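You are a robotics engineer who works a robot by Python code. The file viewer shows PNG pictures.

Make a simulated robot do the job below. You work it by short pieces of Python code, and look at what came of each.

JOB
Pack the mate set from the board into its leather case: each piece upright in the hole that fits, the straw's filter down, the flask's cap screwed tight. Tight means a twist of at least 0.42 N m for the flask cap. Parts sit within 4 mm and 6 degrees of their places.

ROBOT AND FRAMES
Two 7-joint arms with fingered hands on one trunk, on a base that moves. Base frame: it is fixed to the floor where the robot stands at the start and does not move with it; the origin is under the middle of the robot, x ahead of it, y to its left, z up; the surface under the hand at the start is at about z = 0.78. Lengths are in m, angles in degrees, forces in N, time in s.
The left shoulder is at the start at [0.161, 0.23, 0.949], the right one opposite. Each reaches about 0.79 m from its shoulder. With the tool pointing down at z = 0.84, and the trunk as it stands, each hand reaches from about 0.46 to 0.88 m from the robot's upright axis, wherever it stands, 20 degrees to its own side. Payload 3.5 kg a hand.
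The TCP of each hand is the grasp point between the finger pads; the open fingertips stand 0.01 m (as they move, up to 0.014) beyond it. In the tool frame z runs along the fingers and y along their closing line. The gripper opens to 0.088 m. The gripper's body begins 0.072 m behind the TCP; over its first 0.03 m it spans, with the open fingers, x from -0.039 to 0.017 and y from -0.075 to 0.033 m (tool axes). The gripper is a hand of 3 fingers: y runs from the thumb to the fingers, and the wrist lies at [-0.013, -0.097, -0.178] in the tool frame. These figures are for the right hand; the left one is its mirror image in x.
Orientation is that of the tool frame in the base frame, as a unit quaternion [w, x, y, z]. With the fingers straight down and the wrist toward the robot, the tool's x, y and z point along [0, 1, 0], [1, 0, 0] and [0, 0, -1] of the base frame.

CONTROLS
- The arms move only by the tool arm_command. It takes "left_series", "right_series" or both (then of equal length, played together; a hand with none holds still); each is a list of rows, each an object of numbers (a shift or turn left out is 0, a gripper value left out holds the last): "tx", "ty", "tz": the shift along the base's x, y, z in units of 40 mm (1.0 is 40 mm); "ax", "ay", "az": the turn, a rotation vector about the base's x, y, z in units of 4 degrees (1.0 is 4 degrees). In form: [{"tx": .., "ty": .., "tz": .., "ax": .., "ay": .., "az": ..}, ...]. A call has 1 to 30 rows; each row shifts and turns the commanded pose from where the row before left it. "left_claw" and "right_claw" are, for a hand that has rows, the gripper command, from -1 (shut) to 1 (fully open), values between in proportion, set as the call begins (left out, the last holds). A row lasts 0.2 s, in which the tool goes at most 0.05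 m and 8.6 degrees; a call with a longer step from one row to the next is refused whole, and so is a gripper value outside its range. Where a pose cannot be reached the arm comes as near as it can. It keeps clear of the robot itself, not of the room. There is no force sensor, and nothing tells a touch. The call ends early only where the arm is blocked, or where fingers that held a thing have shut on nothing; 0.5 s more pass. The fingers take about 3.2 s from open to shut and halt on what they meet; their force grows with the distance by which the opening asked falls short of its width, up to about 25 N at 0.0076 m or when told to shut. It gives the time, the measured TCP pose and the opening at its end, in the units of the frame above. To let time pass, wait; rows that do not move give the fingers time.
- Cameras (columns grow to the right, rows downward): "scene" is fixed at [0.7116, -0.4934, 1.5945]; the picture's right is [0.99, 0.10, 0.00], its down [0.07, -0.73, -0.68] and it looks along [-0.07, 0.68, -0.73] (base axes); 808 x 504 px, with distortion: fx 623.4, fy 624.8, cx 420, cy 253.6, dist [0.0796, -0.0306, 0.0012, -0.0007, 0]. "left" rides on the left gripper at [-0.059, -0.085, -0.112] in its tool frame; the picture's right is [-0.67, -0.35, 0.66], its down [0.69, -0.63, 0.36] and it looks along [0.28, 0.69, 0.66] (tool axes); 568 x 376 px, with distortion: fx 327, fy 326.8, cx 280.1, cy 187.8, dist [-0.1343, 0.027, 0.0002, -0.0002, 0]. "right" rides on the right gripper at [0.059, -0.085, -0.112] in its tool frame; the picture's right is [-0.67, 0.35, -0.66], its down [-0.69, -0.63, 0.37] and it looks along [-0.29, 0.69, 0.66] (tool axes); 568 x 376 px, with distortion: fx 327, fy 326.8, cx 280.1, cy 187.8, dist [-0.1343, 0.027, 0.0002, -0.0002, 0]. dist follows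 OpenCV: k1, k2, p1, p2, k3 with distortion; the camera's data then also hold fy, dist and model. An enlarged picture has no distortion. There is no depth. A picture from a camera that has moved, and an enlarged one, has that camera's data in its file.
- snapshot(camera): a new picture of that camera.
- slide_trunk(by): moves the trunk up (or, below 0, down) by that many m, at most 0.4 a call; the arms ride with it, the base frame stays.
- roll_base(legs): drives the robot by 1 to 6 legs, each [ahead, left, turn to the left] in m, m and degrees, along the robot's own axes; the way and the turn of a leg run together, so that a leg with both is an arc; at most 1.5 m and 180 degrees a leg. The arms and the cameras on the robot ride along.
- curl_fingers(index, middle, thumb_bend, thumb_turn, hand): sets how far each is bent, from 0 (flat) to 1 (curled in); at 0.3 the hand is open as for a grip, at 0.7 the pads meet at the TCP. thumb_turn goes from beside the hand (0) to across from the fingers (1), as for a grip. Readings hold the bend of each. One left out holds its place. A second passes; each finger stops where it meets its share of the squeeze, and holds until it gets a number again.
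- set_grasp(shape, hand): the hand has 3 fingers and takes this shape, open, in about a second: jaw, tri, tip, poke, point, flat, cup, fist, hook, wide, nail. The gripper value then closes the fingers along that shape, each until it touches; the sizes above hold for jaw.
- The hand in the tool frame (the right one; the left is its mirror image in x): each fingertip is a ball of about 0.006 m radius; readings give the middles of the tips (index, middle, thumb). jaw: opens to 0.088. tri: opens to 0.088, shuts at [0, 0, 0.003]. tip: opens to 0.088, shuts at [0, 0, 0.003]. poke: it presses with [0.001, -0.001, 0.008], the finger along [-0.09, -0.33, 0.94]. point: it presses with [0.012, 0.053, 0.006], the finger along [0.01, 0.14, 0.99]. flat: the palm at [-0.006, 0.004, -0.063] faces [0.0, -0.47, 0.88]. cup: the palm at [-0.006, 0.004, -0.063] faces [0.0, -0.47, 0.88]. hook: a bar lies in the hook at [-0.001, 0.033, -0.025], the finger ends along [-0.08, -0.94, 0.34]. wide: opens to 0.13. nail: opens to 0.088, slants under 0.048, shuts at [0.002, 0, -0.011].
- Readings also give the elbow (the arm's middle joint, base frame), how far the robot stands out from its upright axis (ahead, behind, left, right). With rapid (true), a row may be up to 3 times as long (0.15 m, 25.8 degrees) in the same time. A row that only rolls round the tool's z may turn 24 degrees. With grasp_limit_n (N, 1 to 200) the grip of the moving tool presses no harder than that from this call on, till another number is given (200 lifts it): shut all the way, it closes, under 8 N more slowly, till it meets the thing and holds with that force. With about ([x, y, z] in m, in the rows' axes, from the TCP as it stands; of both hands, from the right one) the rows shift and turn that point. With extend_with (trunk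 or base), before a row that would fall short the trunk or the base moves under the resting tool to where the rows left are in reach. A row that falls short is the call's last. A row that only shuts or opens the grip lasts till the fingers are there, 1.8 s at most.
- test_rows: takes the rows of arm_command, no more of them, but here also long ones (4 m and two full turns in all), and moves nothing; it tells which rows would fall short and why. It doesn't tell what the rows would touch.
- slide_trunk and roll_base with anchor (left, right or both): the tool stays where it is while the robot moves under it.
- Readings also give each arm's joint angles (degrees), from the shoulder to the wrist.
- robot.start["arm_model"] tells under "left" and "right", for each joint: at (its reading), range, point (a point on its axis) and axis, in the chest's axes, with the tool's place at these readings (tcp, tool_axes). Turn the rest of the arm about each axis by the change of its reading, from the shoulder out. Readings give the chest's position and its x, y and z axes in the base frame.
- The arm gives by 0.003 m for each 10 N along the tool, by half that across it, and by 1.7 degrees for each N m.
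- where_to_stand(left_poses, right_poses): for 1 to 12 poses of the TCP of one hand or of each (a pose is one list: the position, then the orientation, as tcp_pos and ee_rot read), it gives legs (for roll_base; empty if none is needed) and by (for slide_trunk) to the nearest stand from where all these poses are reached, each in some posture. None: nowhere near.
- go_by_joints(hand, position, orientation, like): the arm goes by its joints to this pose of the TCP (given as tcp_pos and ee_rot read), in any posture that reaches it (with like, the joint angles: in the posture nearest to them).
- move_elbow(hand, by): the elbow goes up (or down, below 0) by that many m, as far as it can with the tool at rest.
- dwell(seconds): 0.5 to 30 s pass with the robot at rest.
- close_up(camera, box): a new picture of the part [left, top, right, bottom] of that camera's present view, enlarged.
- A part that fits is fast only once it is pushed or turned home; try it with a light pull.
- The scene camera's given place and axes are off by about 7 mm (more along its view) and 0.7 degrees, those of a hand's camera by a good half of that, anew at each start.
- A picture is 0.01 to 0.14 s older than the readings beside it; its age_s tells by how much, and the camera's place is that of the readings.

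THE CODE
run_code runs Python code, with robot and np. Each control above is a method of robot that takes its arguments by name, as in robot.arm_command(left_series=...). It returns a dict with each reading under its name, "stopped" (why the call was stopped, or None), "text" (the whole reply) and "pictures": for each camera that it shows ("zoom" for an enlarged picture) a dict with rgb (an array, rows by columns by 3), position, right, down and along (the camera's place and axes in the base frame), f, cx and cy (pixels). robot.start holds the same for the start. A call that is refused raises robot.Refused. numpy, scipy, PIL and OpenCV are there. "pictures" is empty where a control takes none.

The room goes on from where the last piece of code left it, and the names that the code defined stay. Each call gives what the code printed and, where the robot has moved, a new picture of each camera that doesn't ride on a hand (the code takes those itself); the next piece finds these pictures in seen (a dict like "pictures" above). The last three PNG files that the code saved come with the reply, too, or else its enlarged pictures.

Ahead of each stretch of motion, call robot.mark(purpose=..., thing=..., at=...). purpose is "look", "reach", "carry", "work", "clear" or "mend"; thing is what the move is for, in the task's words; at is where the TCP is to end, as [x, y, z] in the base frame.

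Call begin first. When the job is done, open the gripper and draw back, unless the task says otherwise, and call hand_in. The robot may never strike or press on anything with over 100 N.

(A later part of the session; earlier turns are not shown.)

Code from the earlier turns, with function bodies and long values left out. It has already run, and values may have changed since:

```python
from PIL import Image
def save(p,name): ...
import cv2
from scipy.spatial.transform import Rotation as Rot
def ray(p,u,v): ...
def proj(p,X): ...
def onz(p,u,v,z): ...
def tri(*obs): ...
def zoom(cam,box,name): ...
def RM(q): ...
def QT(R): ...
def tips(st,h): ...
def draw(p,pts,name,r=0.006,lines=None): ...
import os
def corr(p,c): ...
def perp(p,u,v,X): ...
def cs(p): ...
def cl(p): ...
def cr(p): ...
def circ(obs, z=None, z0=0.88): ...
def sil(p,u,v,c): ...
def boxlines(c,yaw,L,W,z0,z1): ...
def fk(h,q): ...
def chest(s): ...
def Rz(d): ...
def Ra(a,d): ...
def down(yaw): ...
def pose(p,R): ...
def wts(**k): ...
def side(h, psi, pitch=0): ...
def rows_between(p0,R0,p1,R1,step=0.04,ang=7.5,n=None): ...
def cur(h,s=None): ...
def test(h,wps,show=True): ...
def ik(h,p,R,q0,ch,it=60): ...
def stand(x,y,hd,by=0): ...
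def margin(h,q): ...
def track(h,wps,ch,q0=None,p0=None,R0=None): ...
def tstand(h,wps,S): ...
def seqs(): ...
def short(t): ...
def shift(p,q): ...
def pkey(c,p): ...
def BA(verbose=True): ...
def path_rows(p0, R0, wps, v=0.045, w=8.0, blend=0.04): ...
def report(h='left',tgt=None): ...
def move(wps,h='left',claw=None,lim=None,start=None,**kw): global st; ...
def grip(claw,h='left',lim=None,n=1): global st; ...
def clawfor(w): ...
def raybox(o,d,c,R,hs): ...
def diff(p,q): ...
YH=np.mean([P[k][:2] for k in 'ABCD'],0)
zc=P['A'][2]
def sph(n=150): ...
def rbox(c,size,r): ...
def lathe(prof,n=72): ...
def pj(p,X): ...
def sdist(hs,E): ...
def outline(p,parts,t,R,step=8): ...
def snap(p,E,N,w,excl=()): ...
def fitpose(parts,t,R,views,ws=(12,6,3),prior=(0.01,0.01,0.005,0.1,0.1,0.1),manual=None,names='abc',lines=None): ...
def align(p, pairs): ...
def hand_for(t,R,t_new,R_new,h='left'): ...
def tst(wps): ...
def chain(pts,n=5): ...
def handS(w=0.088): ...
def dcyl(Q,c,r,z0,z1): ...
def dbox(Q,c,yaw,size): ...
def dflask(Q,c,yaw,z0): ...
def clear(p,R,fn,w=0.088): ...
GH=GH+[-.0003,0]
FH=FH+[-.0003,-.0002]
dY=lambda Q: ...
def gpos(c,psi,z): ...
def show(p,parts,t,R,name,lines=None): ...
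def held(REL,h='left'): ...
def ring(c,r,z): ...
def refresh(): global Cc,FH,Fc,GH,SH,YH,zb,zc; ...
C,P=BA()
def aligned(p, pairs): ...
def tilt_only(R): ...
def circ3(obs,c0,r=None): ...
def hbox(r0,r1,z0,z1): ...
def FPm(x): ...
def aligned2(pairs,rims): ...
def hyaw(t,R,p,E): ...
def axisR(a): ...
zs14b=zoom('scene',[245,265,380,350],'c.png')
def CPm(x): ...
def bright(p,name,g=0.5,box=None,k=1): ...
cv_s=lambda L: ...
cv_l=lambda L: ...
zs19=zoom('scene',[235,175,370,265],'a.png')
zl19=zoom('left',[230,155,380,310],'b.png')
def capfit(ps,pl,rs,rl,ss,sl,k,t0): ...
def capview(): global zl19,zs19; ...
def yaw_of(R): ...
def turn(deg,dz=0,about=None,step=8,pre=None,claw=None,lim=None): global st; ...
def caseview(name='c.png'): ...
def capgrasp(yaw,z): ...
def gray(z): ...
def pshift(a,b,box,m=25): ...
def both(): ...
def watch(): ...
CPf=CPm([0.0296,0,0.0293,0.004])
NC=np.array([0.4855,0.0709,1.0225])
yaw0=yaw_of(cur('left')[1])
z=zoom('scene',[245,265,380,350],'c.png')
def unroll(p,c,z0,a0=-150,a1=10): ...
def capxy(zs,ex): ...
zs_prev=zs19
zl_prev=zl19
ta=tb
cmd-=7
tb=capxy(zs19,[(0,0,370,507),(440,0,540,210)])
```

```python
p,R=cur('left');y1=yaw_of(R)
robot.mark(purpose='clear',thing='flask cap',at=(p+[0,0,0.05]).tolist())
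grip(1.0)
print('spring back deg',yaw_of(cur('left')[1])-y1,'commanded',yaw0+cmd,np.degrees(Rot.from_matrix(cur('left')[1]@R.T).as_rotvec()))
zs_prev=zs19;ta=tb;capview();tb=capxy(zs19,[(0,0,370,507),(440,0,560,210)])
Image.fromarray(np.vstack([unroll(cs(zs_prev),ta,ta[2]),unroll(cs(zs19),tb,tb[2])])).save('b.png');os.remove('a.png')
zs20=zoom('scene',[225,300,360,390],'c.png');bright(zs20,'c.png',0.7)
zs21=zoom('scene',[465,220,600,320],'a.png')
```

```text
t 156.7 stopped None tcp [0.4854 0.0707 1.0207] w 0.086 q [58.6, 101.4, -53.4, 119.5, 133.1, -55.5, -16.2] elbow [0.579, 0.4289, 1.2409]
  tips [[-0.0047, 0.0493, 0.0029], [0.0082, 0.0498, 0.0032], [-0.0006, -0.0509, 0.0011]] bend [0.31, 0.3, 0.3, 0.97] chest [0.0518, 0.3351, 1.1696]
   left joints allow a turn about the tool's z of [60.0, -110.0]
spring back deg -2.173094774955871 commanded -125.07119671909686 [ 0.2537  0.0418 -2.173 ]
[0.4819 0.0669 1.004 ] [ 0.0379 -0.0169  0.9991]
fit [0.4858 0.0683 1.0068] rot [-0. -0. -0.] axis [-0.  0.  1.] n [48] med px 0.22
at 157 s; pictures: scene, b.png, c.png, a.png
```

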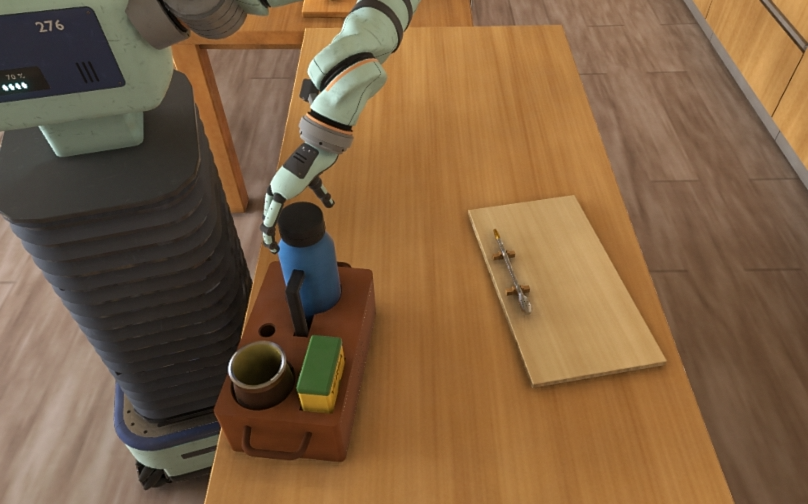

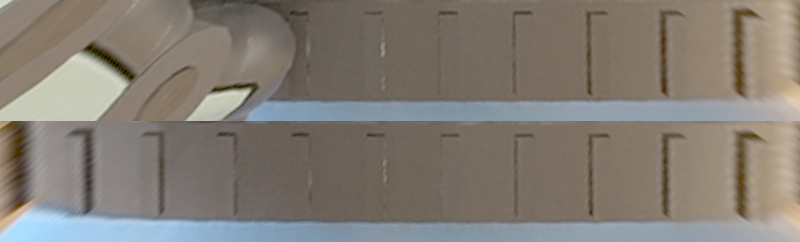

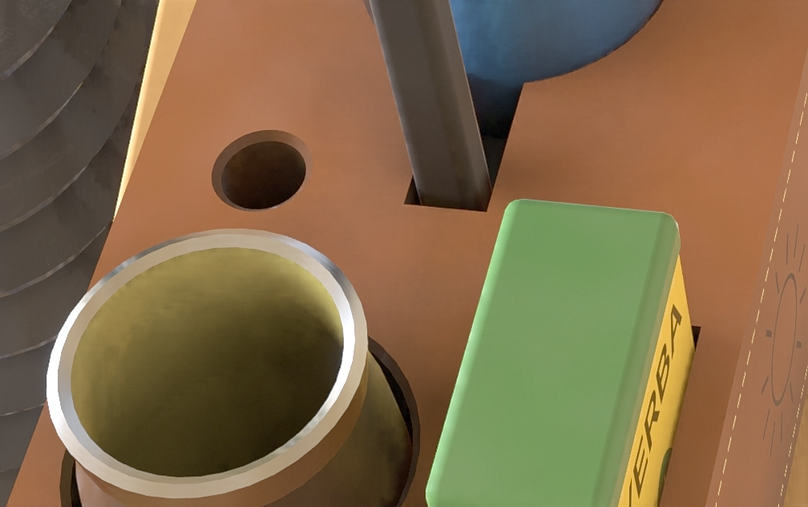

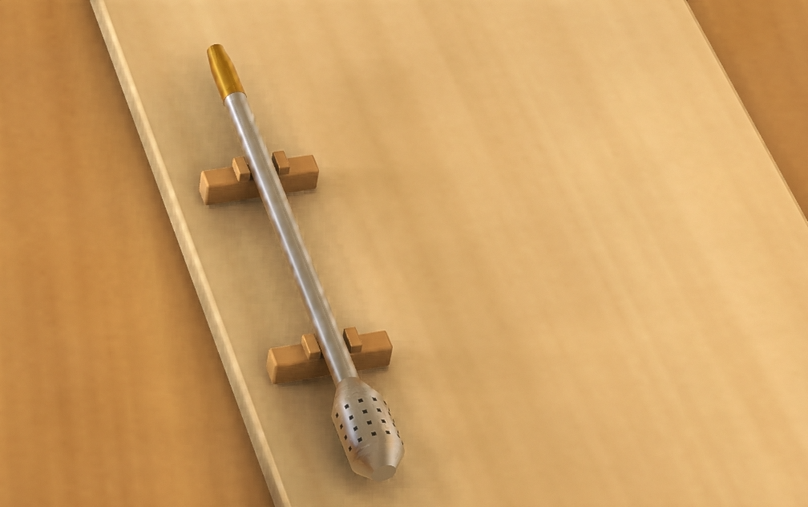

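```python
x,e=circ([(cs(zs20),[(270,129),(300,140),(312,165),(296,196),(254,211),(222,198),(211,175),(230,143)])],zc);SH=x[:2];print(x,e)
E2,F2=onz(cs(zs20),404,204,zc),onz(cs(zs20),486,211,zc);print(E2,F2)
dC=np.degrees(np.arctan2(*(F2-E2)[1::-1])-np.arctan2(*(P['F']-P['E'])[1::-1]));print('case turn',dC)
SH0=np.array([0.4383,-0.0045]);mv=lambda c:SH+(Rz(-2.2)[:2,:2]@(np.array(c)-SH0))
FH2,GH2,YH2=mv(FH),mv(GH),mv(YH);print(FH2,GH2,YH2)
def dall(Q): return np.min([dflask(Q,FH2,-92,0.793),dcyl(Q,GH2,.037,.8,.919),dbox(Q,np.array([*YH2,.86]),-1.3,[.042,.082,.142]),dbox(Q,np.array([.483,-.006,.83]),-1.3,[.165,.27,.1]),Q[:,2]-0.78],0)
Sdir=P['sneck']-P['stip'];Sdir[2]=0;Sdir/=np.linalg.norm(Sdir);Spsi=np.degrees(np.arctan2(Sdir[1],Sdir[0]));print(Spsi,P['stip'],P['gold'],P['sneck'],P['send'])
Sg=P['stip']+0.032*Sdir;p,R=cur('left')
for al_ in (15,22):
    pre=[(p+[0,0,.05],R),([.62,.16,1.05],down(-70)),([*Sg[:2],.87],side('left',Spsi,90-al_)),(Sg,side('left',Spsi,90-al_)),([*Sg[:2],.88],side('left',Spsi,90-al_))]
    for phi in (45,30,15,0,-15,-30,-45):
        Rp=side('left',phi-180,180-al_)
        w=pre+[([.58,.02,1.12],side('left',(Spsi+phi-180)/2,150-al_)),([*SH,1.12],Rp),([*SH,1.04],Rp),([*SH,.94],Rp)]
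        print(al_,phi,min(clear([*SH,z],Rp,dall,0.04) for z in (.945,1.0,1.04)),tst(w))
```

```text
[ 0.4349 -0.0047  0.0124  0.8797] 0.00019
[ 0.4726 -0.0112  0.8797] [ 0.4932 -0.0112  0.8797]
case turn -0.803722650792812
[0.4852 0.0688] [ 0.4508 -0.0848] [ 0.5294 -0.0811]
-72.51983631223325 [0.7512 0.3017 0.8064] [0.7588 0.2778 0.8064] [0.7975 0.1545 0.8056] [0.8093 0.1201 0.8056]
15 45 0.0151 ok
15 30 0.0177 ok
15 15 0.0196 ok
15 0 0.022 ok
15 -15 0.0201 ok
15 -30 0.0146 row 7: joint 4 at its end; 0.025 m and 12.0
15 -45 0.008 row 7: joint 4 at its end; 0.045 m and 24.0
22 45 0.0141 ok
22 30 0.0197 ok
22 15 0.0209 ok
22 0 0.0222 ok
22 -15 0.0201 ok
22 -30 0.0143 row 7: joint 4 at its end; 0.015 m and 8.0
22 -45 0.008 row 7: joint 4 at its end; 0.027 m and 14.0
at 157 s; pictures: scene
```

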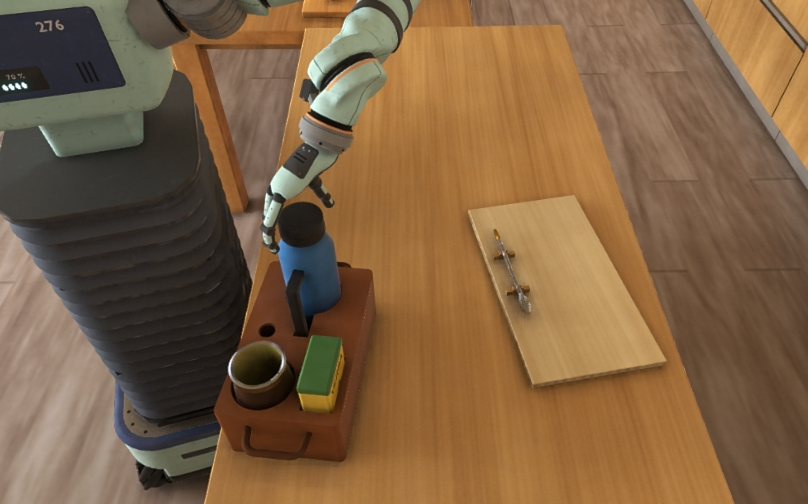

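```python
AL=18;RS=side('left',Spsi,90-AL);Sg=P['stip']+0.032*Sdir;Sg[2]=0.8060
gS=Sg-0.0022*RS[:,2]
S_=handS(0.036);print('lowest finger point',((S_[:,:3]@RS.T+gS)[:,2]-S_[:,3]).min())
p,R=cur('left')
robot.mark(purpose='reach',thing='straw',at=gS.tolist())
move([(p+[0,0,0.045],R,0.025),(p+[0.05,0.03,0.055],Rz(15)@R)])
move([([.68,.22,0.98],down(-30)),(gS+[0,0,0.07],RS),(gS+[0,0,0.03],RS,0.02)],claw=clawfor(0.036))
def strawparts(): return [lathe([(0.002,0),(0.003,0.008),(0.0033,0.025),(0.0033,0.155)],24),lathe([(0.0033,0.154),(0.009,0.164),(0.009,0.181),(0.004,0.190)],24)]
SP=strawparts();ax=P['send']-P['stip'];RSo=axisR(ax);tS=P['stip'].copy()
zs22=zoom('scene',[440,190,605,320],'a.png');zl22=zoom('left',[230,100,568,340],'b.png')
show(cs(zs22),SP,tS,RSo,'a.png');show(cl(zl22),SP,tS,RSo,'b.png');os.remove('c.png')
```

```text
lowest finger point 0.7977056063729924
t 158.4 stopped None tcp [0.5346 0.1005 1.0756] w 0.086 q [59.5, 114.2, -51.6, 118.2, 140.3, -56.3, -10.6] elbow [0.5544, 0.4765, 1.2817]
  err mm [-0.8 -0.2 -0.1] deg [0.02 0.1  0.35]
  tips [[-0.0047, 0.0493, 0.0029], [0.0082, 0.0498, 0.0032], [-0.0006, -0.0509, 0.0011]] bend [0.31, 0.3, 0.3, 0.97] chest [0.052, 0.3351, 1.1695]
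   left joints allow a turn about the tool's z of [40.0, -100.0]
t 163.0 stopped None tcp [0.7602 0.2734 0.8379] w 0.036 q [34.5, 107.3, -79.3, 106.7, 43.0, -48.6, 164.2] elbow [0.5765, 0.466, 1.2346]
  err mm [-0.4  1.6 -0.2] deg [ 0.2   0.12 -0.28]
  tips [[-0.0054, 0.0241, 0.0031], [0.0092, 0.0243, 0.0033], [0.0002, -0.0249, 0.0017]] bend [0.54, 0.54, 0.53, 1.0] chest [0.0527, 0.3346, 1.1686]
   left joints allow a turn about the tool's z of [30.0, -40.0]
at 163 s; pictures: scene, a.png, b.png
```

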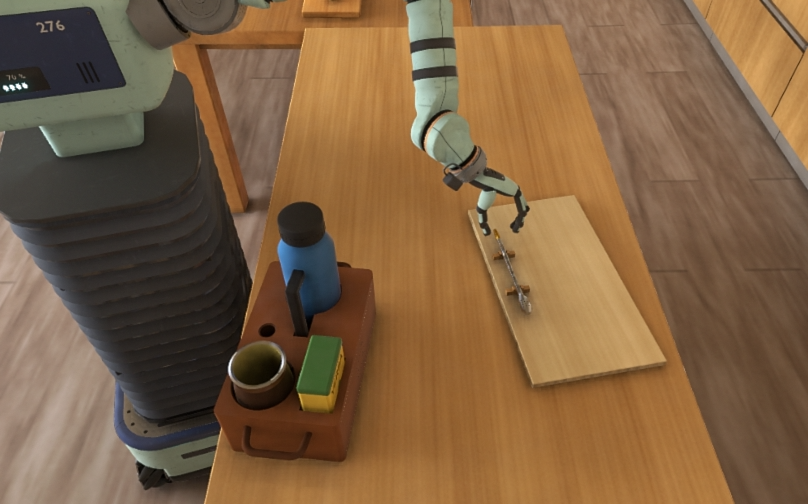

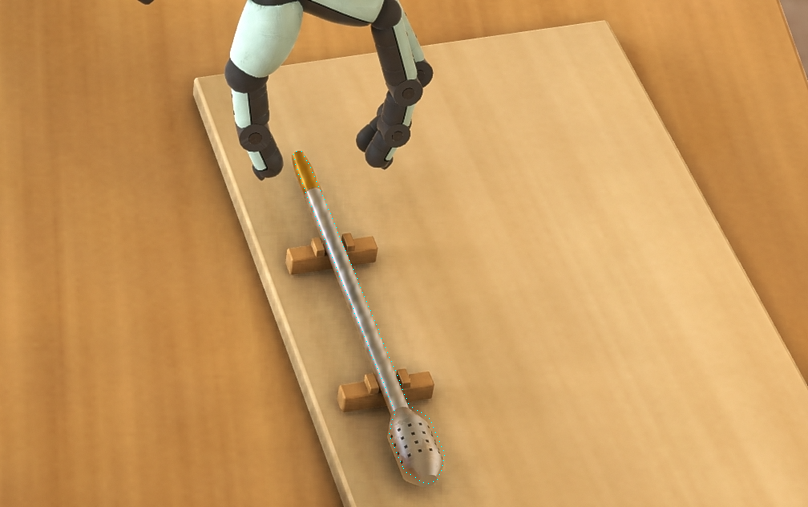

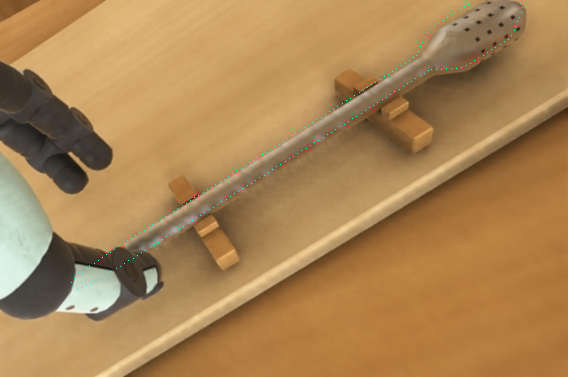

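```python
tS,RSo=fitpose(SP,tS,RSo,[(cs(zs22),[(280,230,380,280),(335,365,440,415)]),(cl(zl22),[(0,170,245,377),(335,65,435,155)])],ws=(5,3),prior=(.003,.003,.003,.01,.01,.01))
Sg=tS+0.032*RSo[:,2];print(Sg)
gS=Sg-0.0018*RS[:,2]
move([(gS,RS,0.012)])
zs22=zoom('scene',[440,200,575,290],'a.png');zl22=zoom('left',[230,150,430,320],'b.png')
p,R=cur('left');print('straw in tool',R.T@(Sg-p))
```

```text
fit [0.7525 0.3016 0.805 ] rot [85.76 26.83 -0.64] axis [ 0.2918 -0.9565  0.0025] n [65, 56] med px 0.49
[0.7619 0.271  0.8051]
t 164.3 stopped None tcp [0.7612 0.2716 0.8068] w 0.036 q [32.8, 102.1, -79.5, 102.7, 40.0, -49.0, 167.3] elbow [0.5788, 0.4565, 1.2094]
  err mm [-0.5  0.1 -0. ] deg [0.09 0.27 0.27]
  tips [[-0.0054, 0.0241, 0.0031], [0.0092, 0.0243, 0.0033], [0.0002, -0.0249, 0.0017]] bend [0.54, 0.54, 0.53, 1.0] chest [0.0528, 0.3345, 1.1686]
   left joints allow a turn about the tool's z of [50.0, -40.0]
straw in tool [-0.0002  0.0004  0.0019]
at 164 s; pictures: scene, a.png, b.png
```

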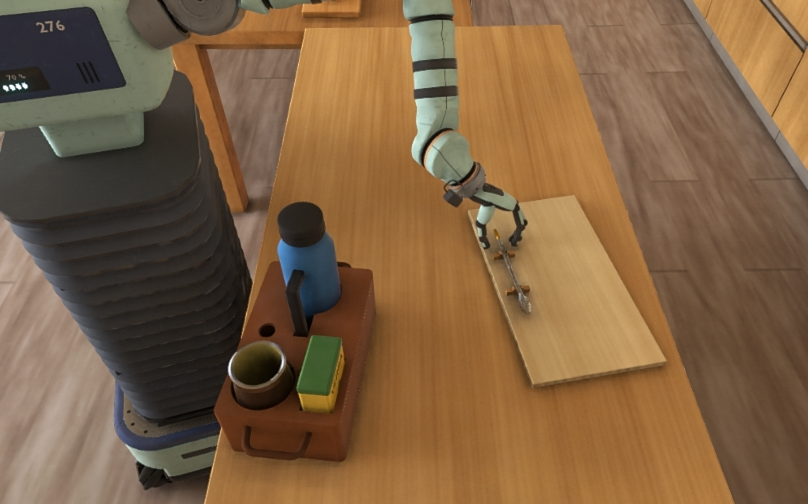

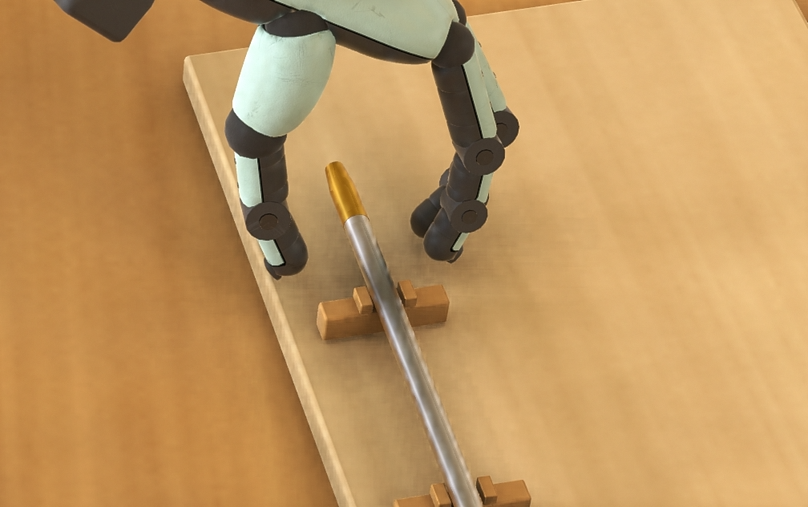

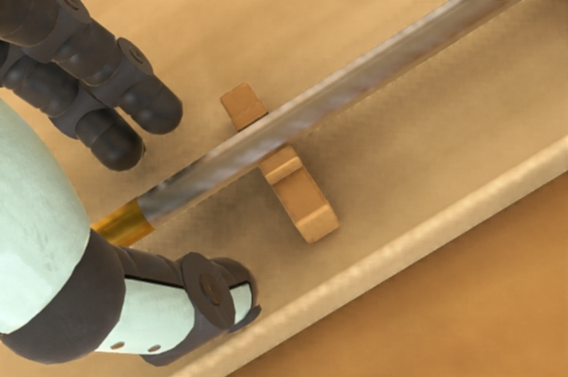

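```python
hs=[]
for a,b in [((443,243),(158,109)),((428,220),(119,146)),((287,256),(224,292))]:
    X,e=tri((cs(zs22),*a),(cl(zl22),*b));print(X,e,R.T@(X-p));hs.append(X[2])
g,e=tri((cs(zs22),356,221),(cl(zl22),145,214));print('gold',g,e,R.T@(g-p))
if abs(np.mean(hs)-g[2])<0.0015:
    grip(-1,lim=12)
    zs22=zoom('scene',[440,200,605,320],'a.png');zl22=zoom('left',[230,60,568,320],'b.png')
    show(cs(zs22),SP,tS,RSo,'a.png');show(cl(zl22),SP,tS,RSo,'b.png')
```

```text
[0.7857 0.272  0.8048] [0.0005, 0.0005] [-0.0062  0.0235  0.004 ]
[0.7813 0.2846 0.8016] [0.0005, 0.0005] [0.0075 0.0231 0.0029]
[0.7374 0.2617 0.8044] [0.0007, 0.0007] [-0.0013 -0.0257  0.003 ]
gold [0.7582 0.2769 0.8062] [0.0009, 0.0009] [ 0.0059 -0.0012 -0.0013]
at 164 s; pictures: none, as the robot has not moved
```

```python
st=robot.arm_command(left_series=[{'tz':0.0013/0.04},{},{},{},{},{},{}],left_claw=-1,grasp_limit_n=12);report()
zs22=zoom('scene',[440,200,605,320],'a.png');zl22=zoom('left',[230,60,568,320],'b.png')
show(cs(zs22),SP,tS,RSo,'a.png');show(cl(zl22),SP,tS,RSo,'b.png')
zoom('left',[260,180,400,300],'c.png');
```

```text
t 166.8 stopped None tcp [0.7612 0.2705 0.8073] w 0.0006 q [32.9, 102.2, -79.4, 102.8, 40.2, -49.2, 167.1] elbow [0.5788, 0.4565, 1.2094]
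  tips [[-0.0055, 0.0014, 0.0034], [0.0091, 0.0036, 0.0017], [0.0013, -0.004, 0.0011]] bend [0.71, 0.71, 0.68, 1.0] chest [0.0529, 0.3345, 1.1686]
   left joints allow a turn about the tool's z of [60.0, -30.0]
at 167 s; pictures: scene, a.png, b.png, c.png
```

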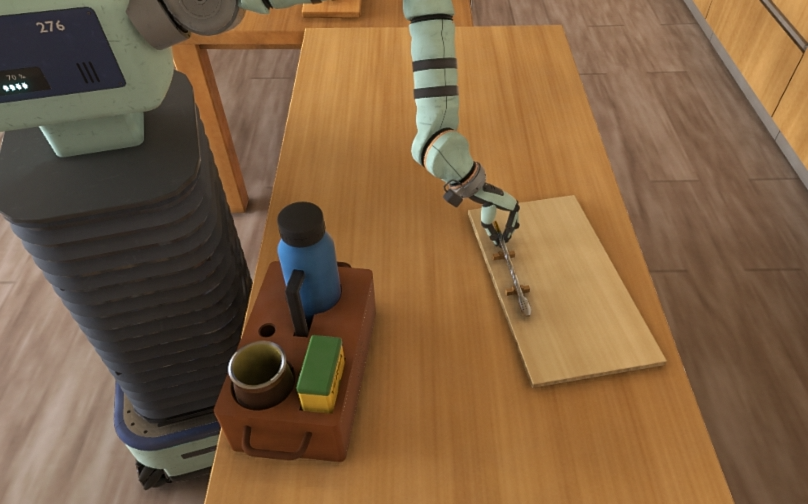

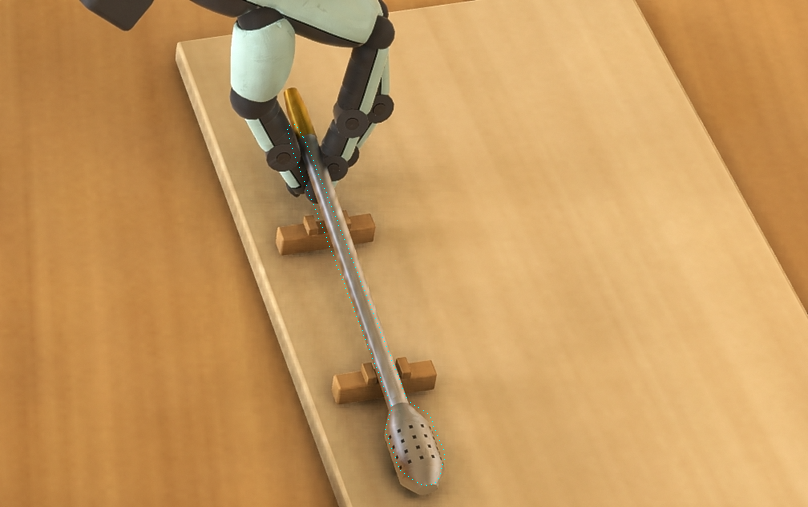

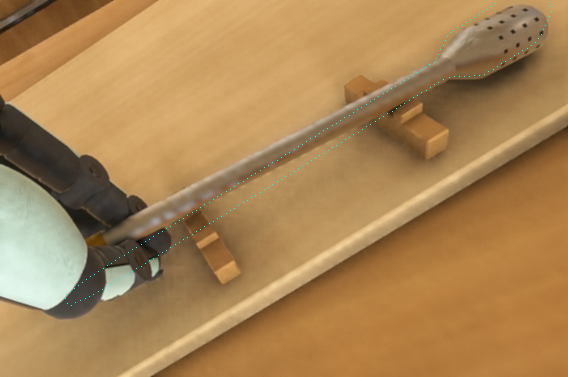

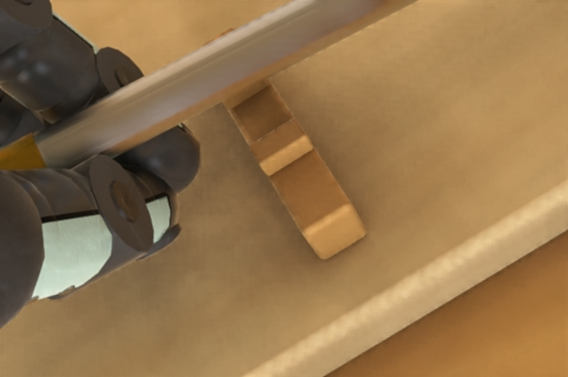

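```python
p,R=cur('left')
robot.mark(purpose='mend',thing='straw',at=(tS+0.081*RSo[:,2]+[0,0,.004]).tolist())
grip(clawfor(0.032),n=4)
zs22=zoom('scene',[440,200,605,320],'a.png');zl22=zoom('left',[230,60,568,320],'b.png')
show(cs(zs22),SP,tS,RSo,'a.png');show(cl(zl22),SP,tS,RSo,'b.png');os.remove('c.png')
Sg=tS+0.081*RSo[:,2]
for al_ in (0,6):
    pre=[(Sg+[0,0,.02],side('left',Spsi,90-al_)),(Sg,side('left',Spsi,90-al_)),([*Sg[:2],.88],side('left',Spsi,90-al_))]
    for phi in (45,30,20,10,0,-15):
        Rp=side('left',phi-180,180-al_)
        w=pre+[([.58,.02,1.12],side('left',(Spsi+phi-180)/2,150-al_)),([*SH,1.12],Rp),([*SH,1.0],Rp),([*SH,.94],Rp),([*SH,.905],Rp)]
        print(al_,phi,[clear([*SH,z],Rp,dall,0.03) for z in (.9,.91,.93,1.0)],tst(w))
```

```text
t 169.0 stopped None tcp [0.7611 0.2706 0.8075] w 0.0326 q [32.9, 102.2, -79.5, 102.8, 40.2, -49.1, 167.1] elbow [0.5797, 0.4595, 1.2107]
  tips [[-0.0055, 0.022, 0.0026], [0.0092, 0.022, 0.0027], [0.0003, -0.023, 0.0024]] bend [0.55, 0.56, 0.54, 1.0] chest [0.0528, 0.3345, 1.1686]
   left joints allow a turn about the tool's z of [60.0, -30.0]
0 45 [-0.0122, -0.011, -0.0087, 0.0227] ok
0 30 [-0.0025, -0.0022, -0.0015, 0.0273] ok
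0 20 [0.0002, 0.0043, 0.0055, 0.0307] ok
0 10 [0.0012, 0.0088, 0.0104, 0.0306] ok
0 0 [0.002, 0.012, 0.0148, 0.0278] ok
0 -15 [0.0036, 0.0132, 0.0201, 0.0245] ok
6 45 [-0.0119, -0.0112, -0.0035, 0.023] ok
6 30 [-0.0028, -0.0016, 0.0004, 0.0278] ok
6 20 [0.0039, 0.0045, 0.0066, 0.0312] ok
6 10 [0.0058, 0.0086, 0.011, 0.0306] ok
6 0 [0.0059, 0.0129, 0.0154, 0.0278] ok
6 -15 [0.0065, 0.0165, 0.0203, 0.0245] ok
at 169 s; pictures: scene, a.png, b.png
```

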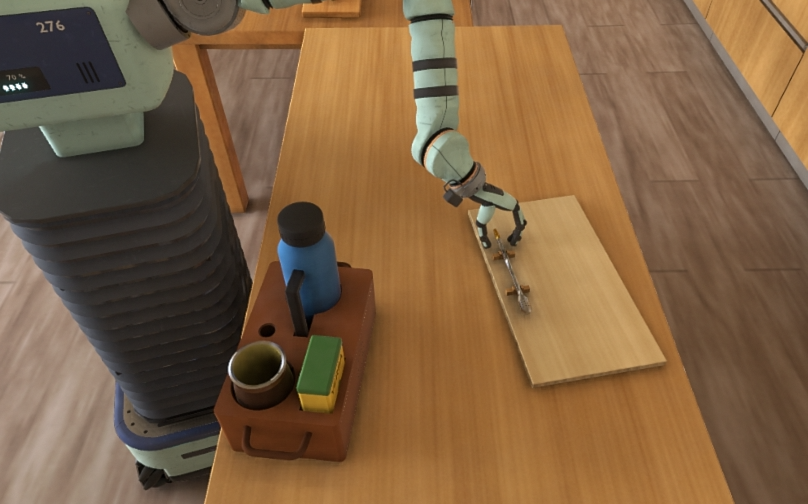

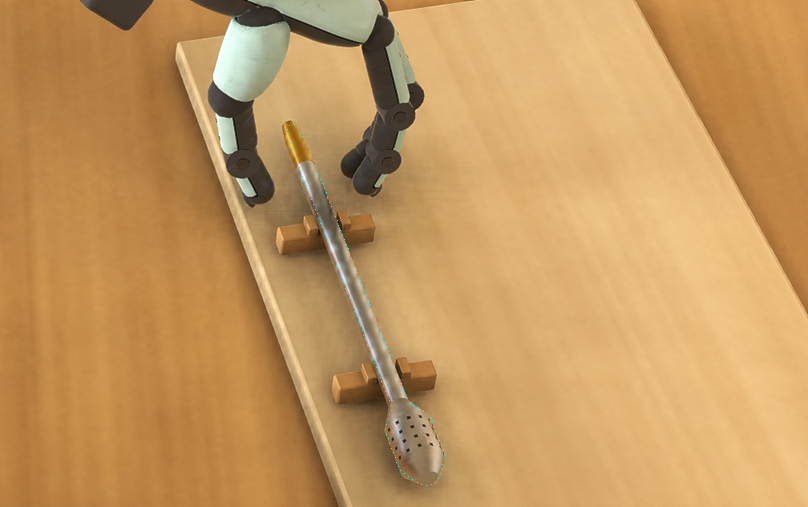

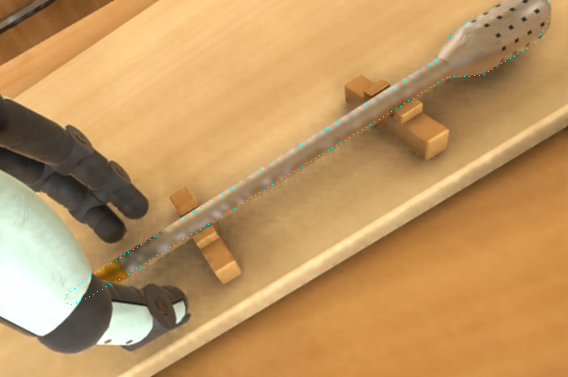

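```python
RS=side('left',Spsi,90);gS=Sg+[0,0,0.0035];p,R=cur('left')
move([(p+[0,0,0.02],R,0.012),(gS+[0,0,0.021],RS,0.02),(gS,RS,0.007)])
zs22=zoom('scene',[445,215,580,305],'a.png');zl22=zoom('left',[250,160,430,310],'b.png')
p,R=cur('left');print('straw in tool',R.T@(Sg-p))
show(cs(zs22),SP,tS,RSo,'a.png');show(cl(zl22),SP,tS,RSo,'b.png');print(proj(cs(zs22),tips(st,'left')),proj(cl(zl22),tips(st,'left')))
```

```text
t 171.3 stopped None tcp [0.7773 0.224  0.8084] w 0.0326 q [47.8, 91.8, -80.4, 89.7, 71.4, -69.0, 138.5] elbow [0.5921, 0.4126, 1.1788]
  err mm [ 1.1 -0.1 -0.3] deg [-0.39 -0.14 -0.23]
  tips [[-0.0055, 0.022, 0.0026], [0.0092, 0.022, 0.0027], [0.0004, -0.0217, 0.0015]] bend [0.55, 0.56, 0.54, 1.0] chest [0.0524, 0.3352, 1.1672]
   left joints allow a turn about the tool's z of [60.0, -50.0]
straw in tool [ 0.0005 -0.0011  0.0032]
[[461.4188 272.6547]
 [446.6715 237.8588]
 [316.3891 277.2698]] [[119.2185  98.8482]
 [ 74.5641 144.3876]
 [176.8818 283.9424]]
at 171 s; pictures: scene, a.png, b.png
```

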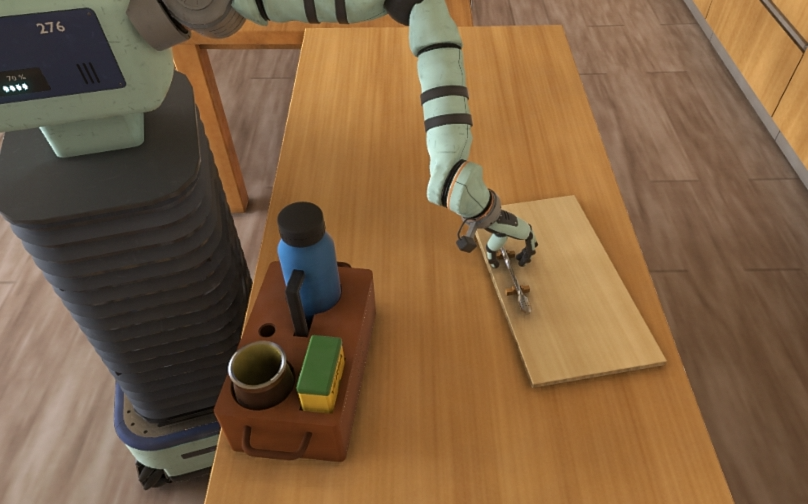

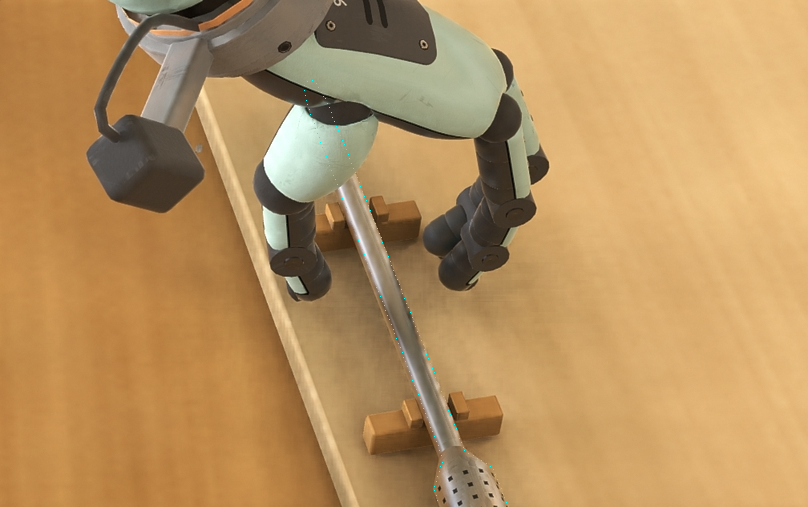

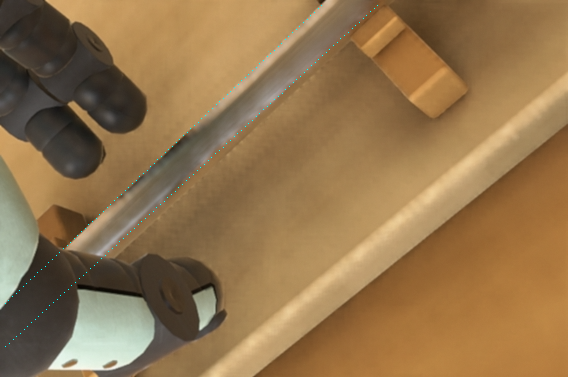

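```python
grip(-1,lim=6,n=2)
zs22=zoom('scene',[440,200,605,320],'a.png');zl22=zoom('left',[230,60,568,320],'b.png')
show(cs(zs22),SP,tS,RSo,'a.png');show(cl(zl22),SP,tS,RSo,'b.png')
zoom('left',[260,180,400,300],'c.png');
```

```text
t 173.3 stopped None tcp [0.778  0.2237 0.8084] w 0.0018 q [47.8, 91.8, -80.4, 89.7, 71.4, -69.0, 138.5] elbow [0.5921, 0.4126, 1.1788]
  tips [[-0.005, 0.0065, 0.0043], [0.0099, 0.0059, 0.0037], [-0.0003, -0.0097, 0.0034]] bend [0.68, 0.69, 0.67, 1.0] chest [0.0528, 0.3343, 1.1674]
   left joints allow a turn about the tool's z of [60.0, -50.0]
at 173 s; pictures: scene, a.png, b.png, c.png
```

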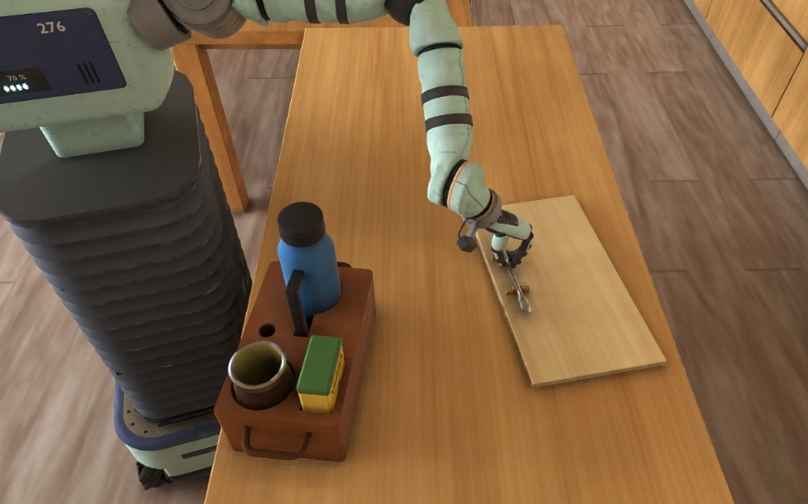

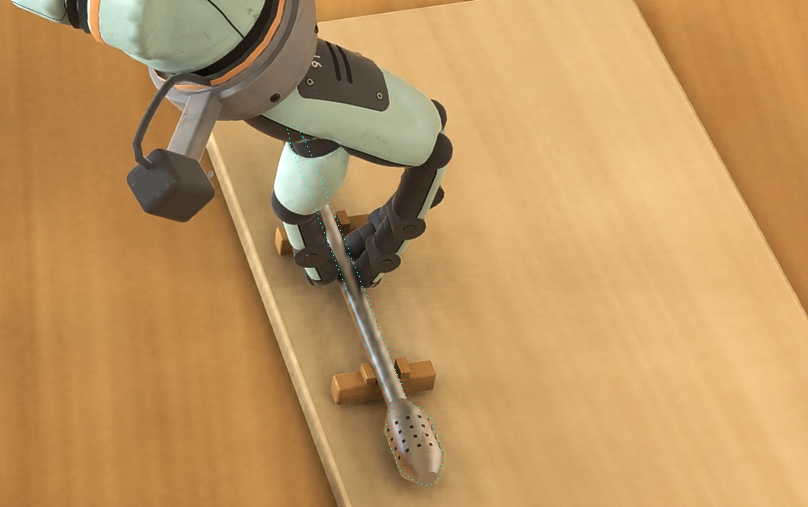

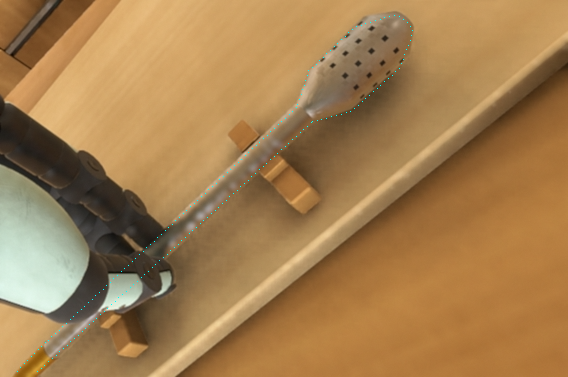

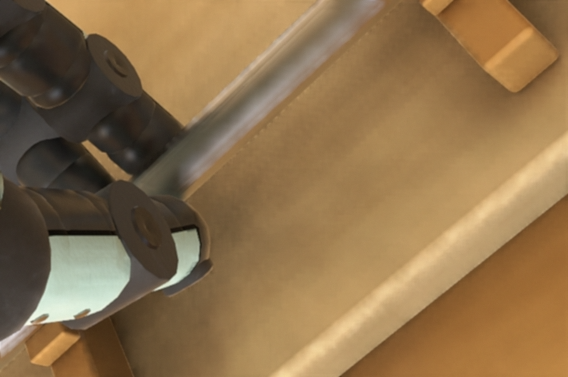

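```python
p,R=cur('left');SREL=(R.T@(tS-p),R.T@RSo);PHI=-8
RP=side('left',PHI-180,180)
wpS=[([.76,.17,.97],side('left',-95,135)),([.64,.01,1.14],side('left',-140,172)),([.50,-.03,1.16],side('left',-175,180)),([SH[0],SH[1]-.005,1.13],RP),([*SH,1.015],RP,0.025)]
p1=p+[0,0,.025]
rows,poses=path_rows(p1,R,wpS,v=0.04,w=7);print(len(rows))
print('hand',min(clear(a,b,dall,.01) for a,b in poses[2:]),'straw',min(dall((np.vstack(SP)@SREL[1].T+SREL[0])@b.T+a).min() for a,b in poses[1:]))
robot.mark(purpose='carry',thing='straw',at=[float(SH[0]),float(SH[1]),0.906])
move([(p1,R,0.008)])
print(robot.test_rows(left_series=rows[:30])['text'])
zs22=zoom('scene',[440,190,605,320],'a.png');zl22=zoom('left',[230,60,568,320],'b.png');os.remove('c.png')
show(cs(zs22),SP,*held(SREL),'a.png');show(cl(zl22),SP,*held(SREL),'b.png')
for q,e,pts in track('left',[w[:2] for w in wpS]+[([*SH,.906],RP)],chest(st)):
    print(q.round(),round(e,4),pts[3],round(float(dall(np.array(chain([pts[3],pts[5]],10))).min()-.05),3))
```

```text
30
hand 0.0352 straw 0.026747280961546563
t 174.9 stopped None tcp [0.7758 0.2234 0.8352] w 0.0029 q [49.1, 95.0, -79.2, 92.4, 74.0, -71.2, 137.3] elbow [0.5899, 0.4156, 1.1906]
  err mm [-2.2 -0.3  1.8] deg [0. 0. 0.]
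  tips [[-0.0054, 0.0053, 0.0042], [0.0101, 0.0059, 0.0027], [0.0, -0.0108, 0.0018]] bend [0.69, 0.7, 0.66, 1.0] chest [0.0526, 0.3347, 1.1678]
   left joints allow a turn about the tool's z of [60.0, -50.0]
every row is in reach
left fingertips at the last pose, as now bent (base frame): [[0.436, -0.01, 1.012], [0.435, -0.011, 1.027], [0.437, 0.006, 1.016]]
[  72.   81.  -80.   82.   98. -129.  111.] 0.0 [0.5903 0.3291 1.1904] 0.103
[  97.   65.  -91.   98.  100. -164.   99.] 0.0002 [0.5515 0.2311 1.241 ] 0.103
[ 100.   62.  -90.  125.   84. -160.   89.] 0.0001 [0.5391 0.2131 1.2488] 0.126
[ 112.   55. -108.  138.   92. -164.  110.] 0.0003 [0.5062 0.1888 1.2905] 0.146
[ 113.   34. -133.  130.   99. -164.  142.] 0.0002 [0.4308 0.1169 1.2674] 0.103
[  99.   22. -139.  114.   97. -164.  150.] 0.0002 [0.4039 0.0912 1.1729] 0.061
at 175 s; pictures: scene, a.png, b.png
```

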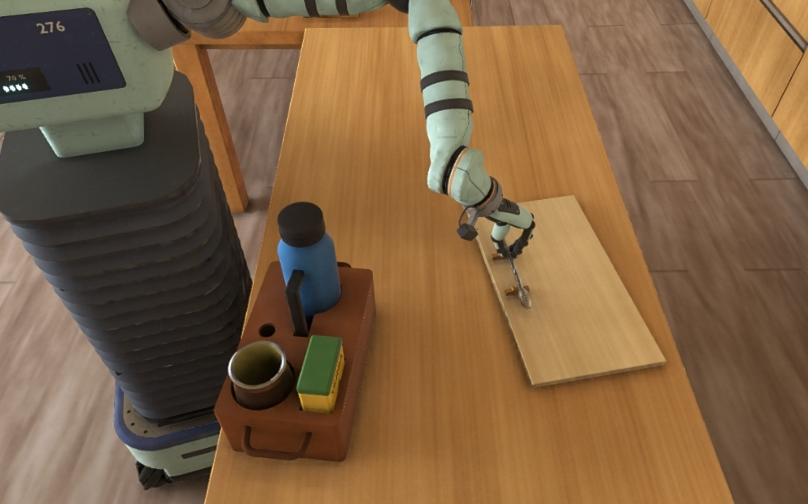

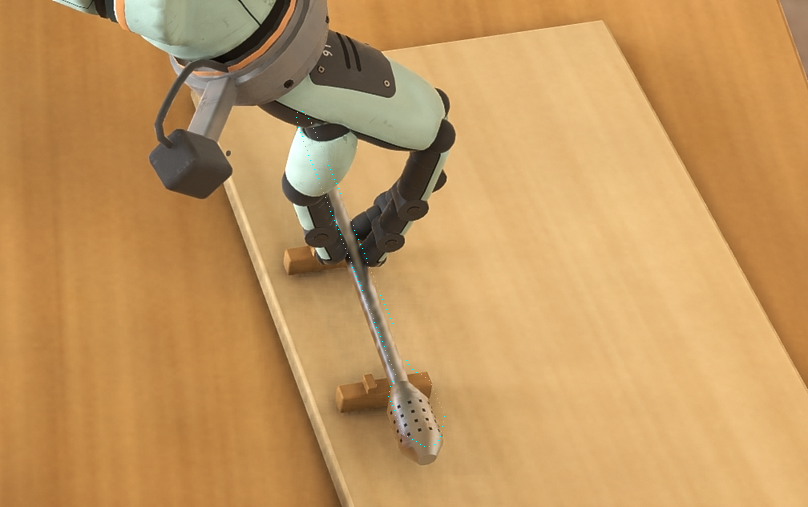

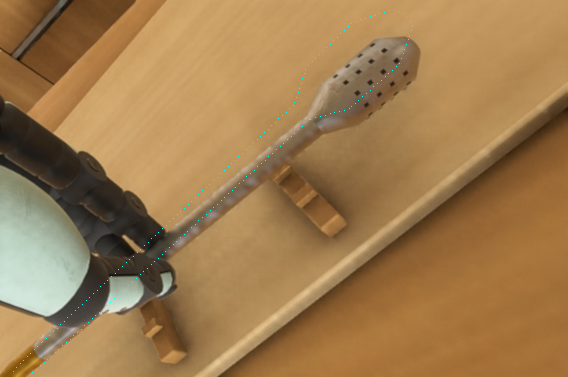

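```python
RP=side('left',PHI-180,174)
wpS=[([.76,.17,.97],side('left',-95,135)),([.64,.01,1.14],side('left',-140,170)),([.50,-.03,1.16],side('left',-175,174)),([SH[0],SH[1]-.005,1.13],RP),([*SH,1.025],RP,0.025)]
move(wpS,v=0.041,w=7.2)
zs23=zoom('scene',[170,195,340,350],'a.png');zl23=zoom('left',[230,60,568,320],'b.png')
sh=[ring(SH,.0124,zc)]
show(cs(zs23),SP,*held(SREL),'a.png',sh);show(cl(zl23),SP,*held(SREL),'b.png',sh)
```

```text
t 181.5 stopped None tcp [ 0.4353 -0.0044  1.0233] w 0.0032 q [114.3, 39.9, -129.1, 133.8, 89.7, -154.3, 131.3] elbow [0.4555, 0.1325, 1.2794]
  err mm [ 0.4  0.3 -1.7] deg [-0.2  -0.38 -0.03]
  tips [[-0.0054, 0.0053, 0.0042], [0.0108, 0.0074, 0.0037], [-0.0004, -0.0113, 0.0024]] bend [0.69, 0.69, 0.66, 1.0] chest [0.0505, 0.3332, 1.1673]
   left joints allow a turn about the tool's z of [170.0, 0.0]
at 181 s; pictures: scene, a.png, b.png
```

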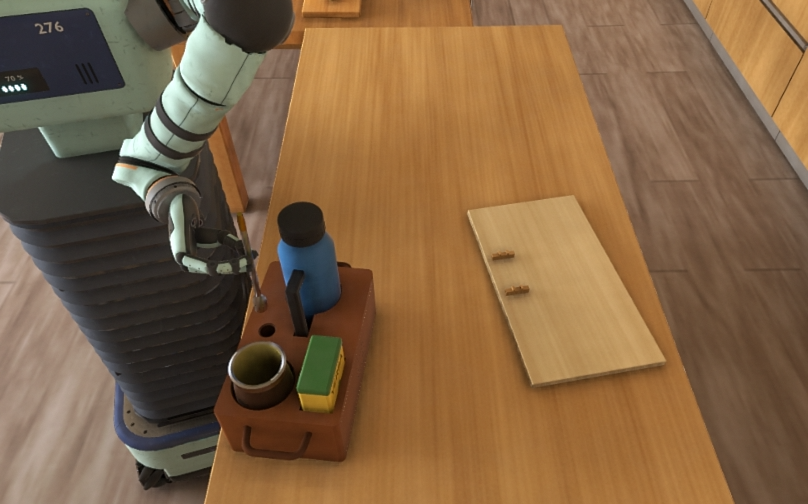

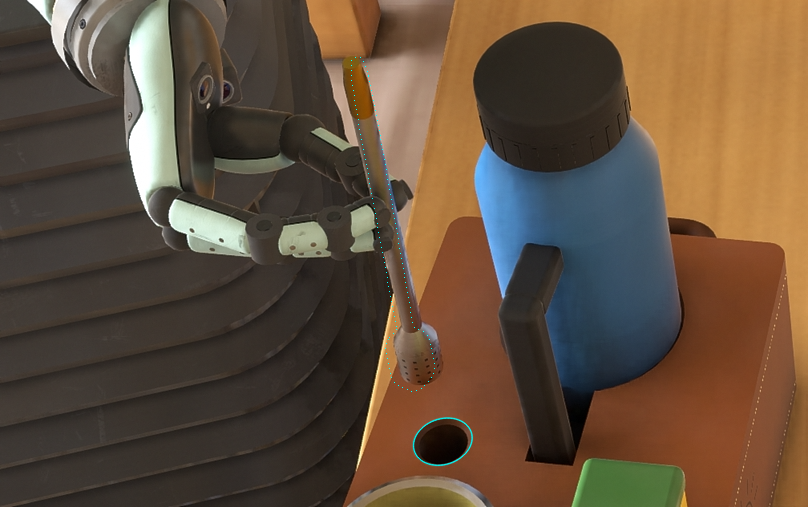

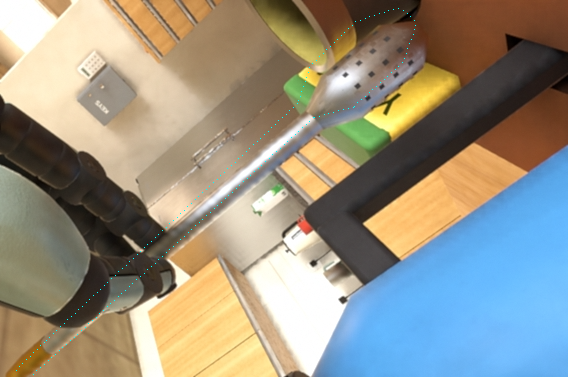

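```python
g=tri((cs(zs23),364,117),(cl(zl23),47,349));n=tri((cs(zs23),412,329),(cl(zl23),310,122));print(g,n)
ax=n[0]-g[0];ax/=np.linalg.norm(ax);tS2=n[0]-0.1545*ax;RS2=axisR([0,0,-1.]+np.array([1e-6,0,0]))
RS2=axisR(-ax)@Ra([1,0,0],180);print(ax,'filter end',tS2+0.19*ax,SH)
zs24=zoom('scene',[205,270,340,355],'a.png');zl24=zoom('left',[425,10,568,150],'b.png')
show(cs(zs24),SP,tS2,RS2,'a.png',sh);show(cl(zl24),SP,tS2,RS2,'b.png',sh)
```

```text
(array([ 0.4446, -0.0064,  1.0815]), [0.0019, 0.0019]) (array([ 0.4355, -0.0012,  0.9522]), [0.0008, 0.0008])
[-0.0697  0.0403 -0.9968] filter end [0.433  0.0002 0.9168] [ 0.4349 -0.0047]
at 181 s; pictures: a.png, b.png
```

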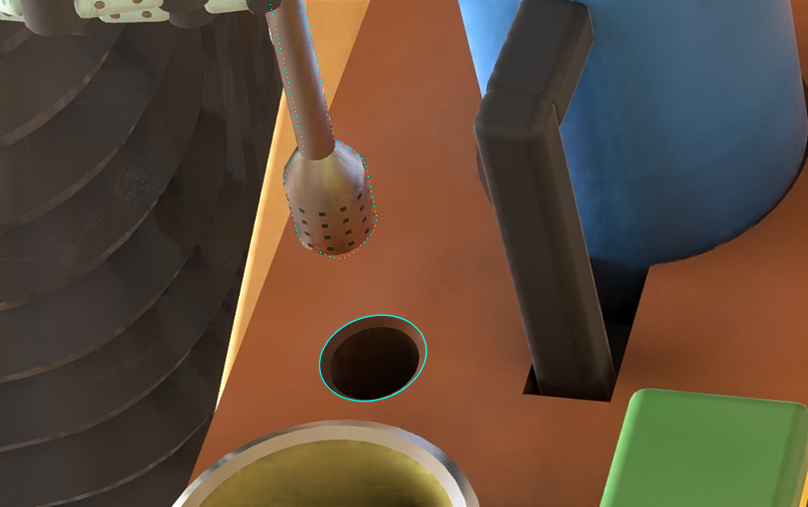

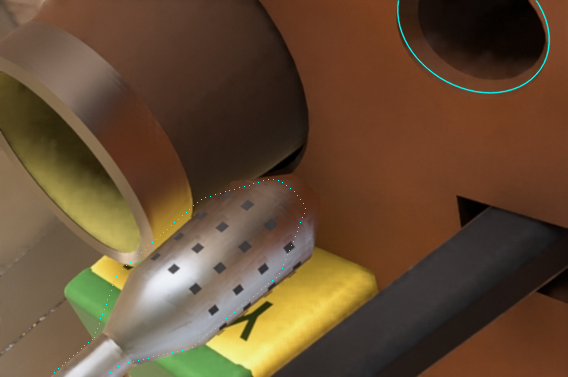

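```python
tS2,RS2=fitpose(SP,tS2,RS2,[(cs(zs24),[]),(cl(zl24),[]),(cs(zs23),[]),(cl(zl23),[])],ws=(),prior=(.01,.01,.01,.1,.1,.001),lines=sh,
 manual=[[(272,30),(304,20),(297,140),(331,135),(284,185),(296,235),(366,170),(376,218),(335,256)],
         [(60,370),(105,335),(118,371),(150,263),(200,212),(240,181),(190,350),(250,307),(298,272),(305,186)],
         [(344,80),(353,118),(374,112),(352,57),(386,165),(366,170)],
         [(15,362),(30,374),(42,340),(55,355),(190,205),(205,215),(280,135),(292,147)]])
print('filter end',tS2+0.19*RS2[:,2],'bulb',tS2+0.175*RS2[:,2],SH);p,R=cur('left');print('pinch in tool',R.T@(tS2+0.081*RS2[:,2]-p))
```

```text
fit [ 0.4436 -0.0049  1.1053] rot [-177.78   -0.01    5.27] axis [-0.0592  0.0373 -0.9975] n [9, 10, 6, 8] med px 1.05
filter end [0.4323 0.0022 0.9158] bulb [0.4332 0.0016 0.9307] [ 0.4349 -0.0047]
pinch in tool [ 0.0015 -0.003   0.003 ]
at 181 s; pictures: a.png, b.png, c.png
```

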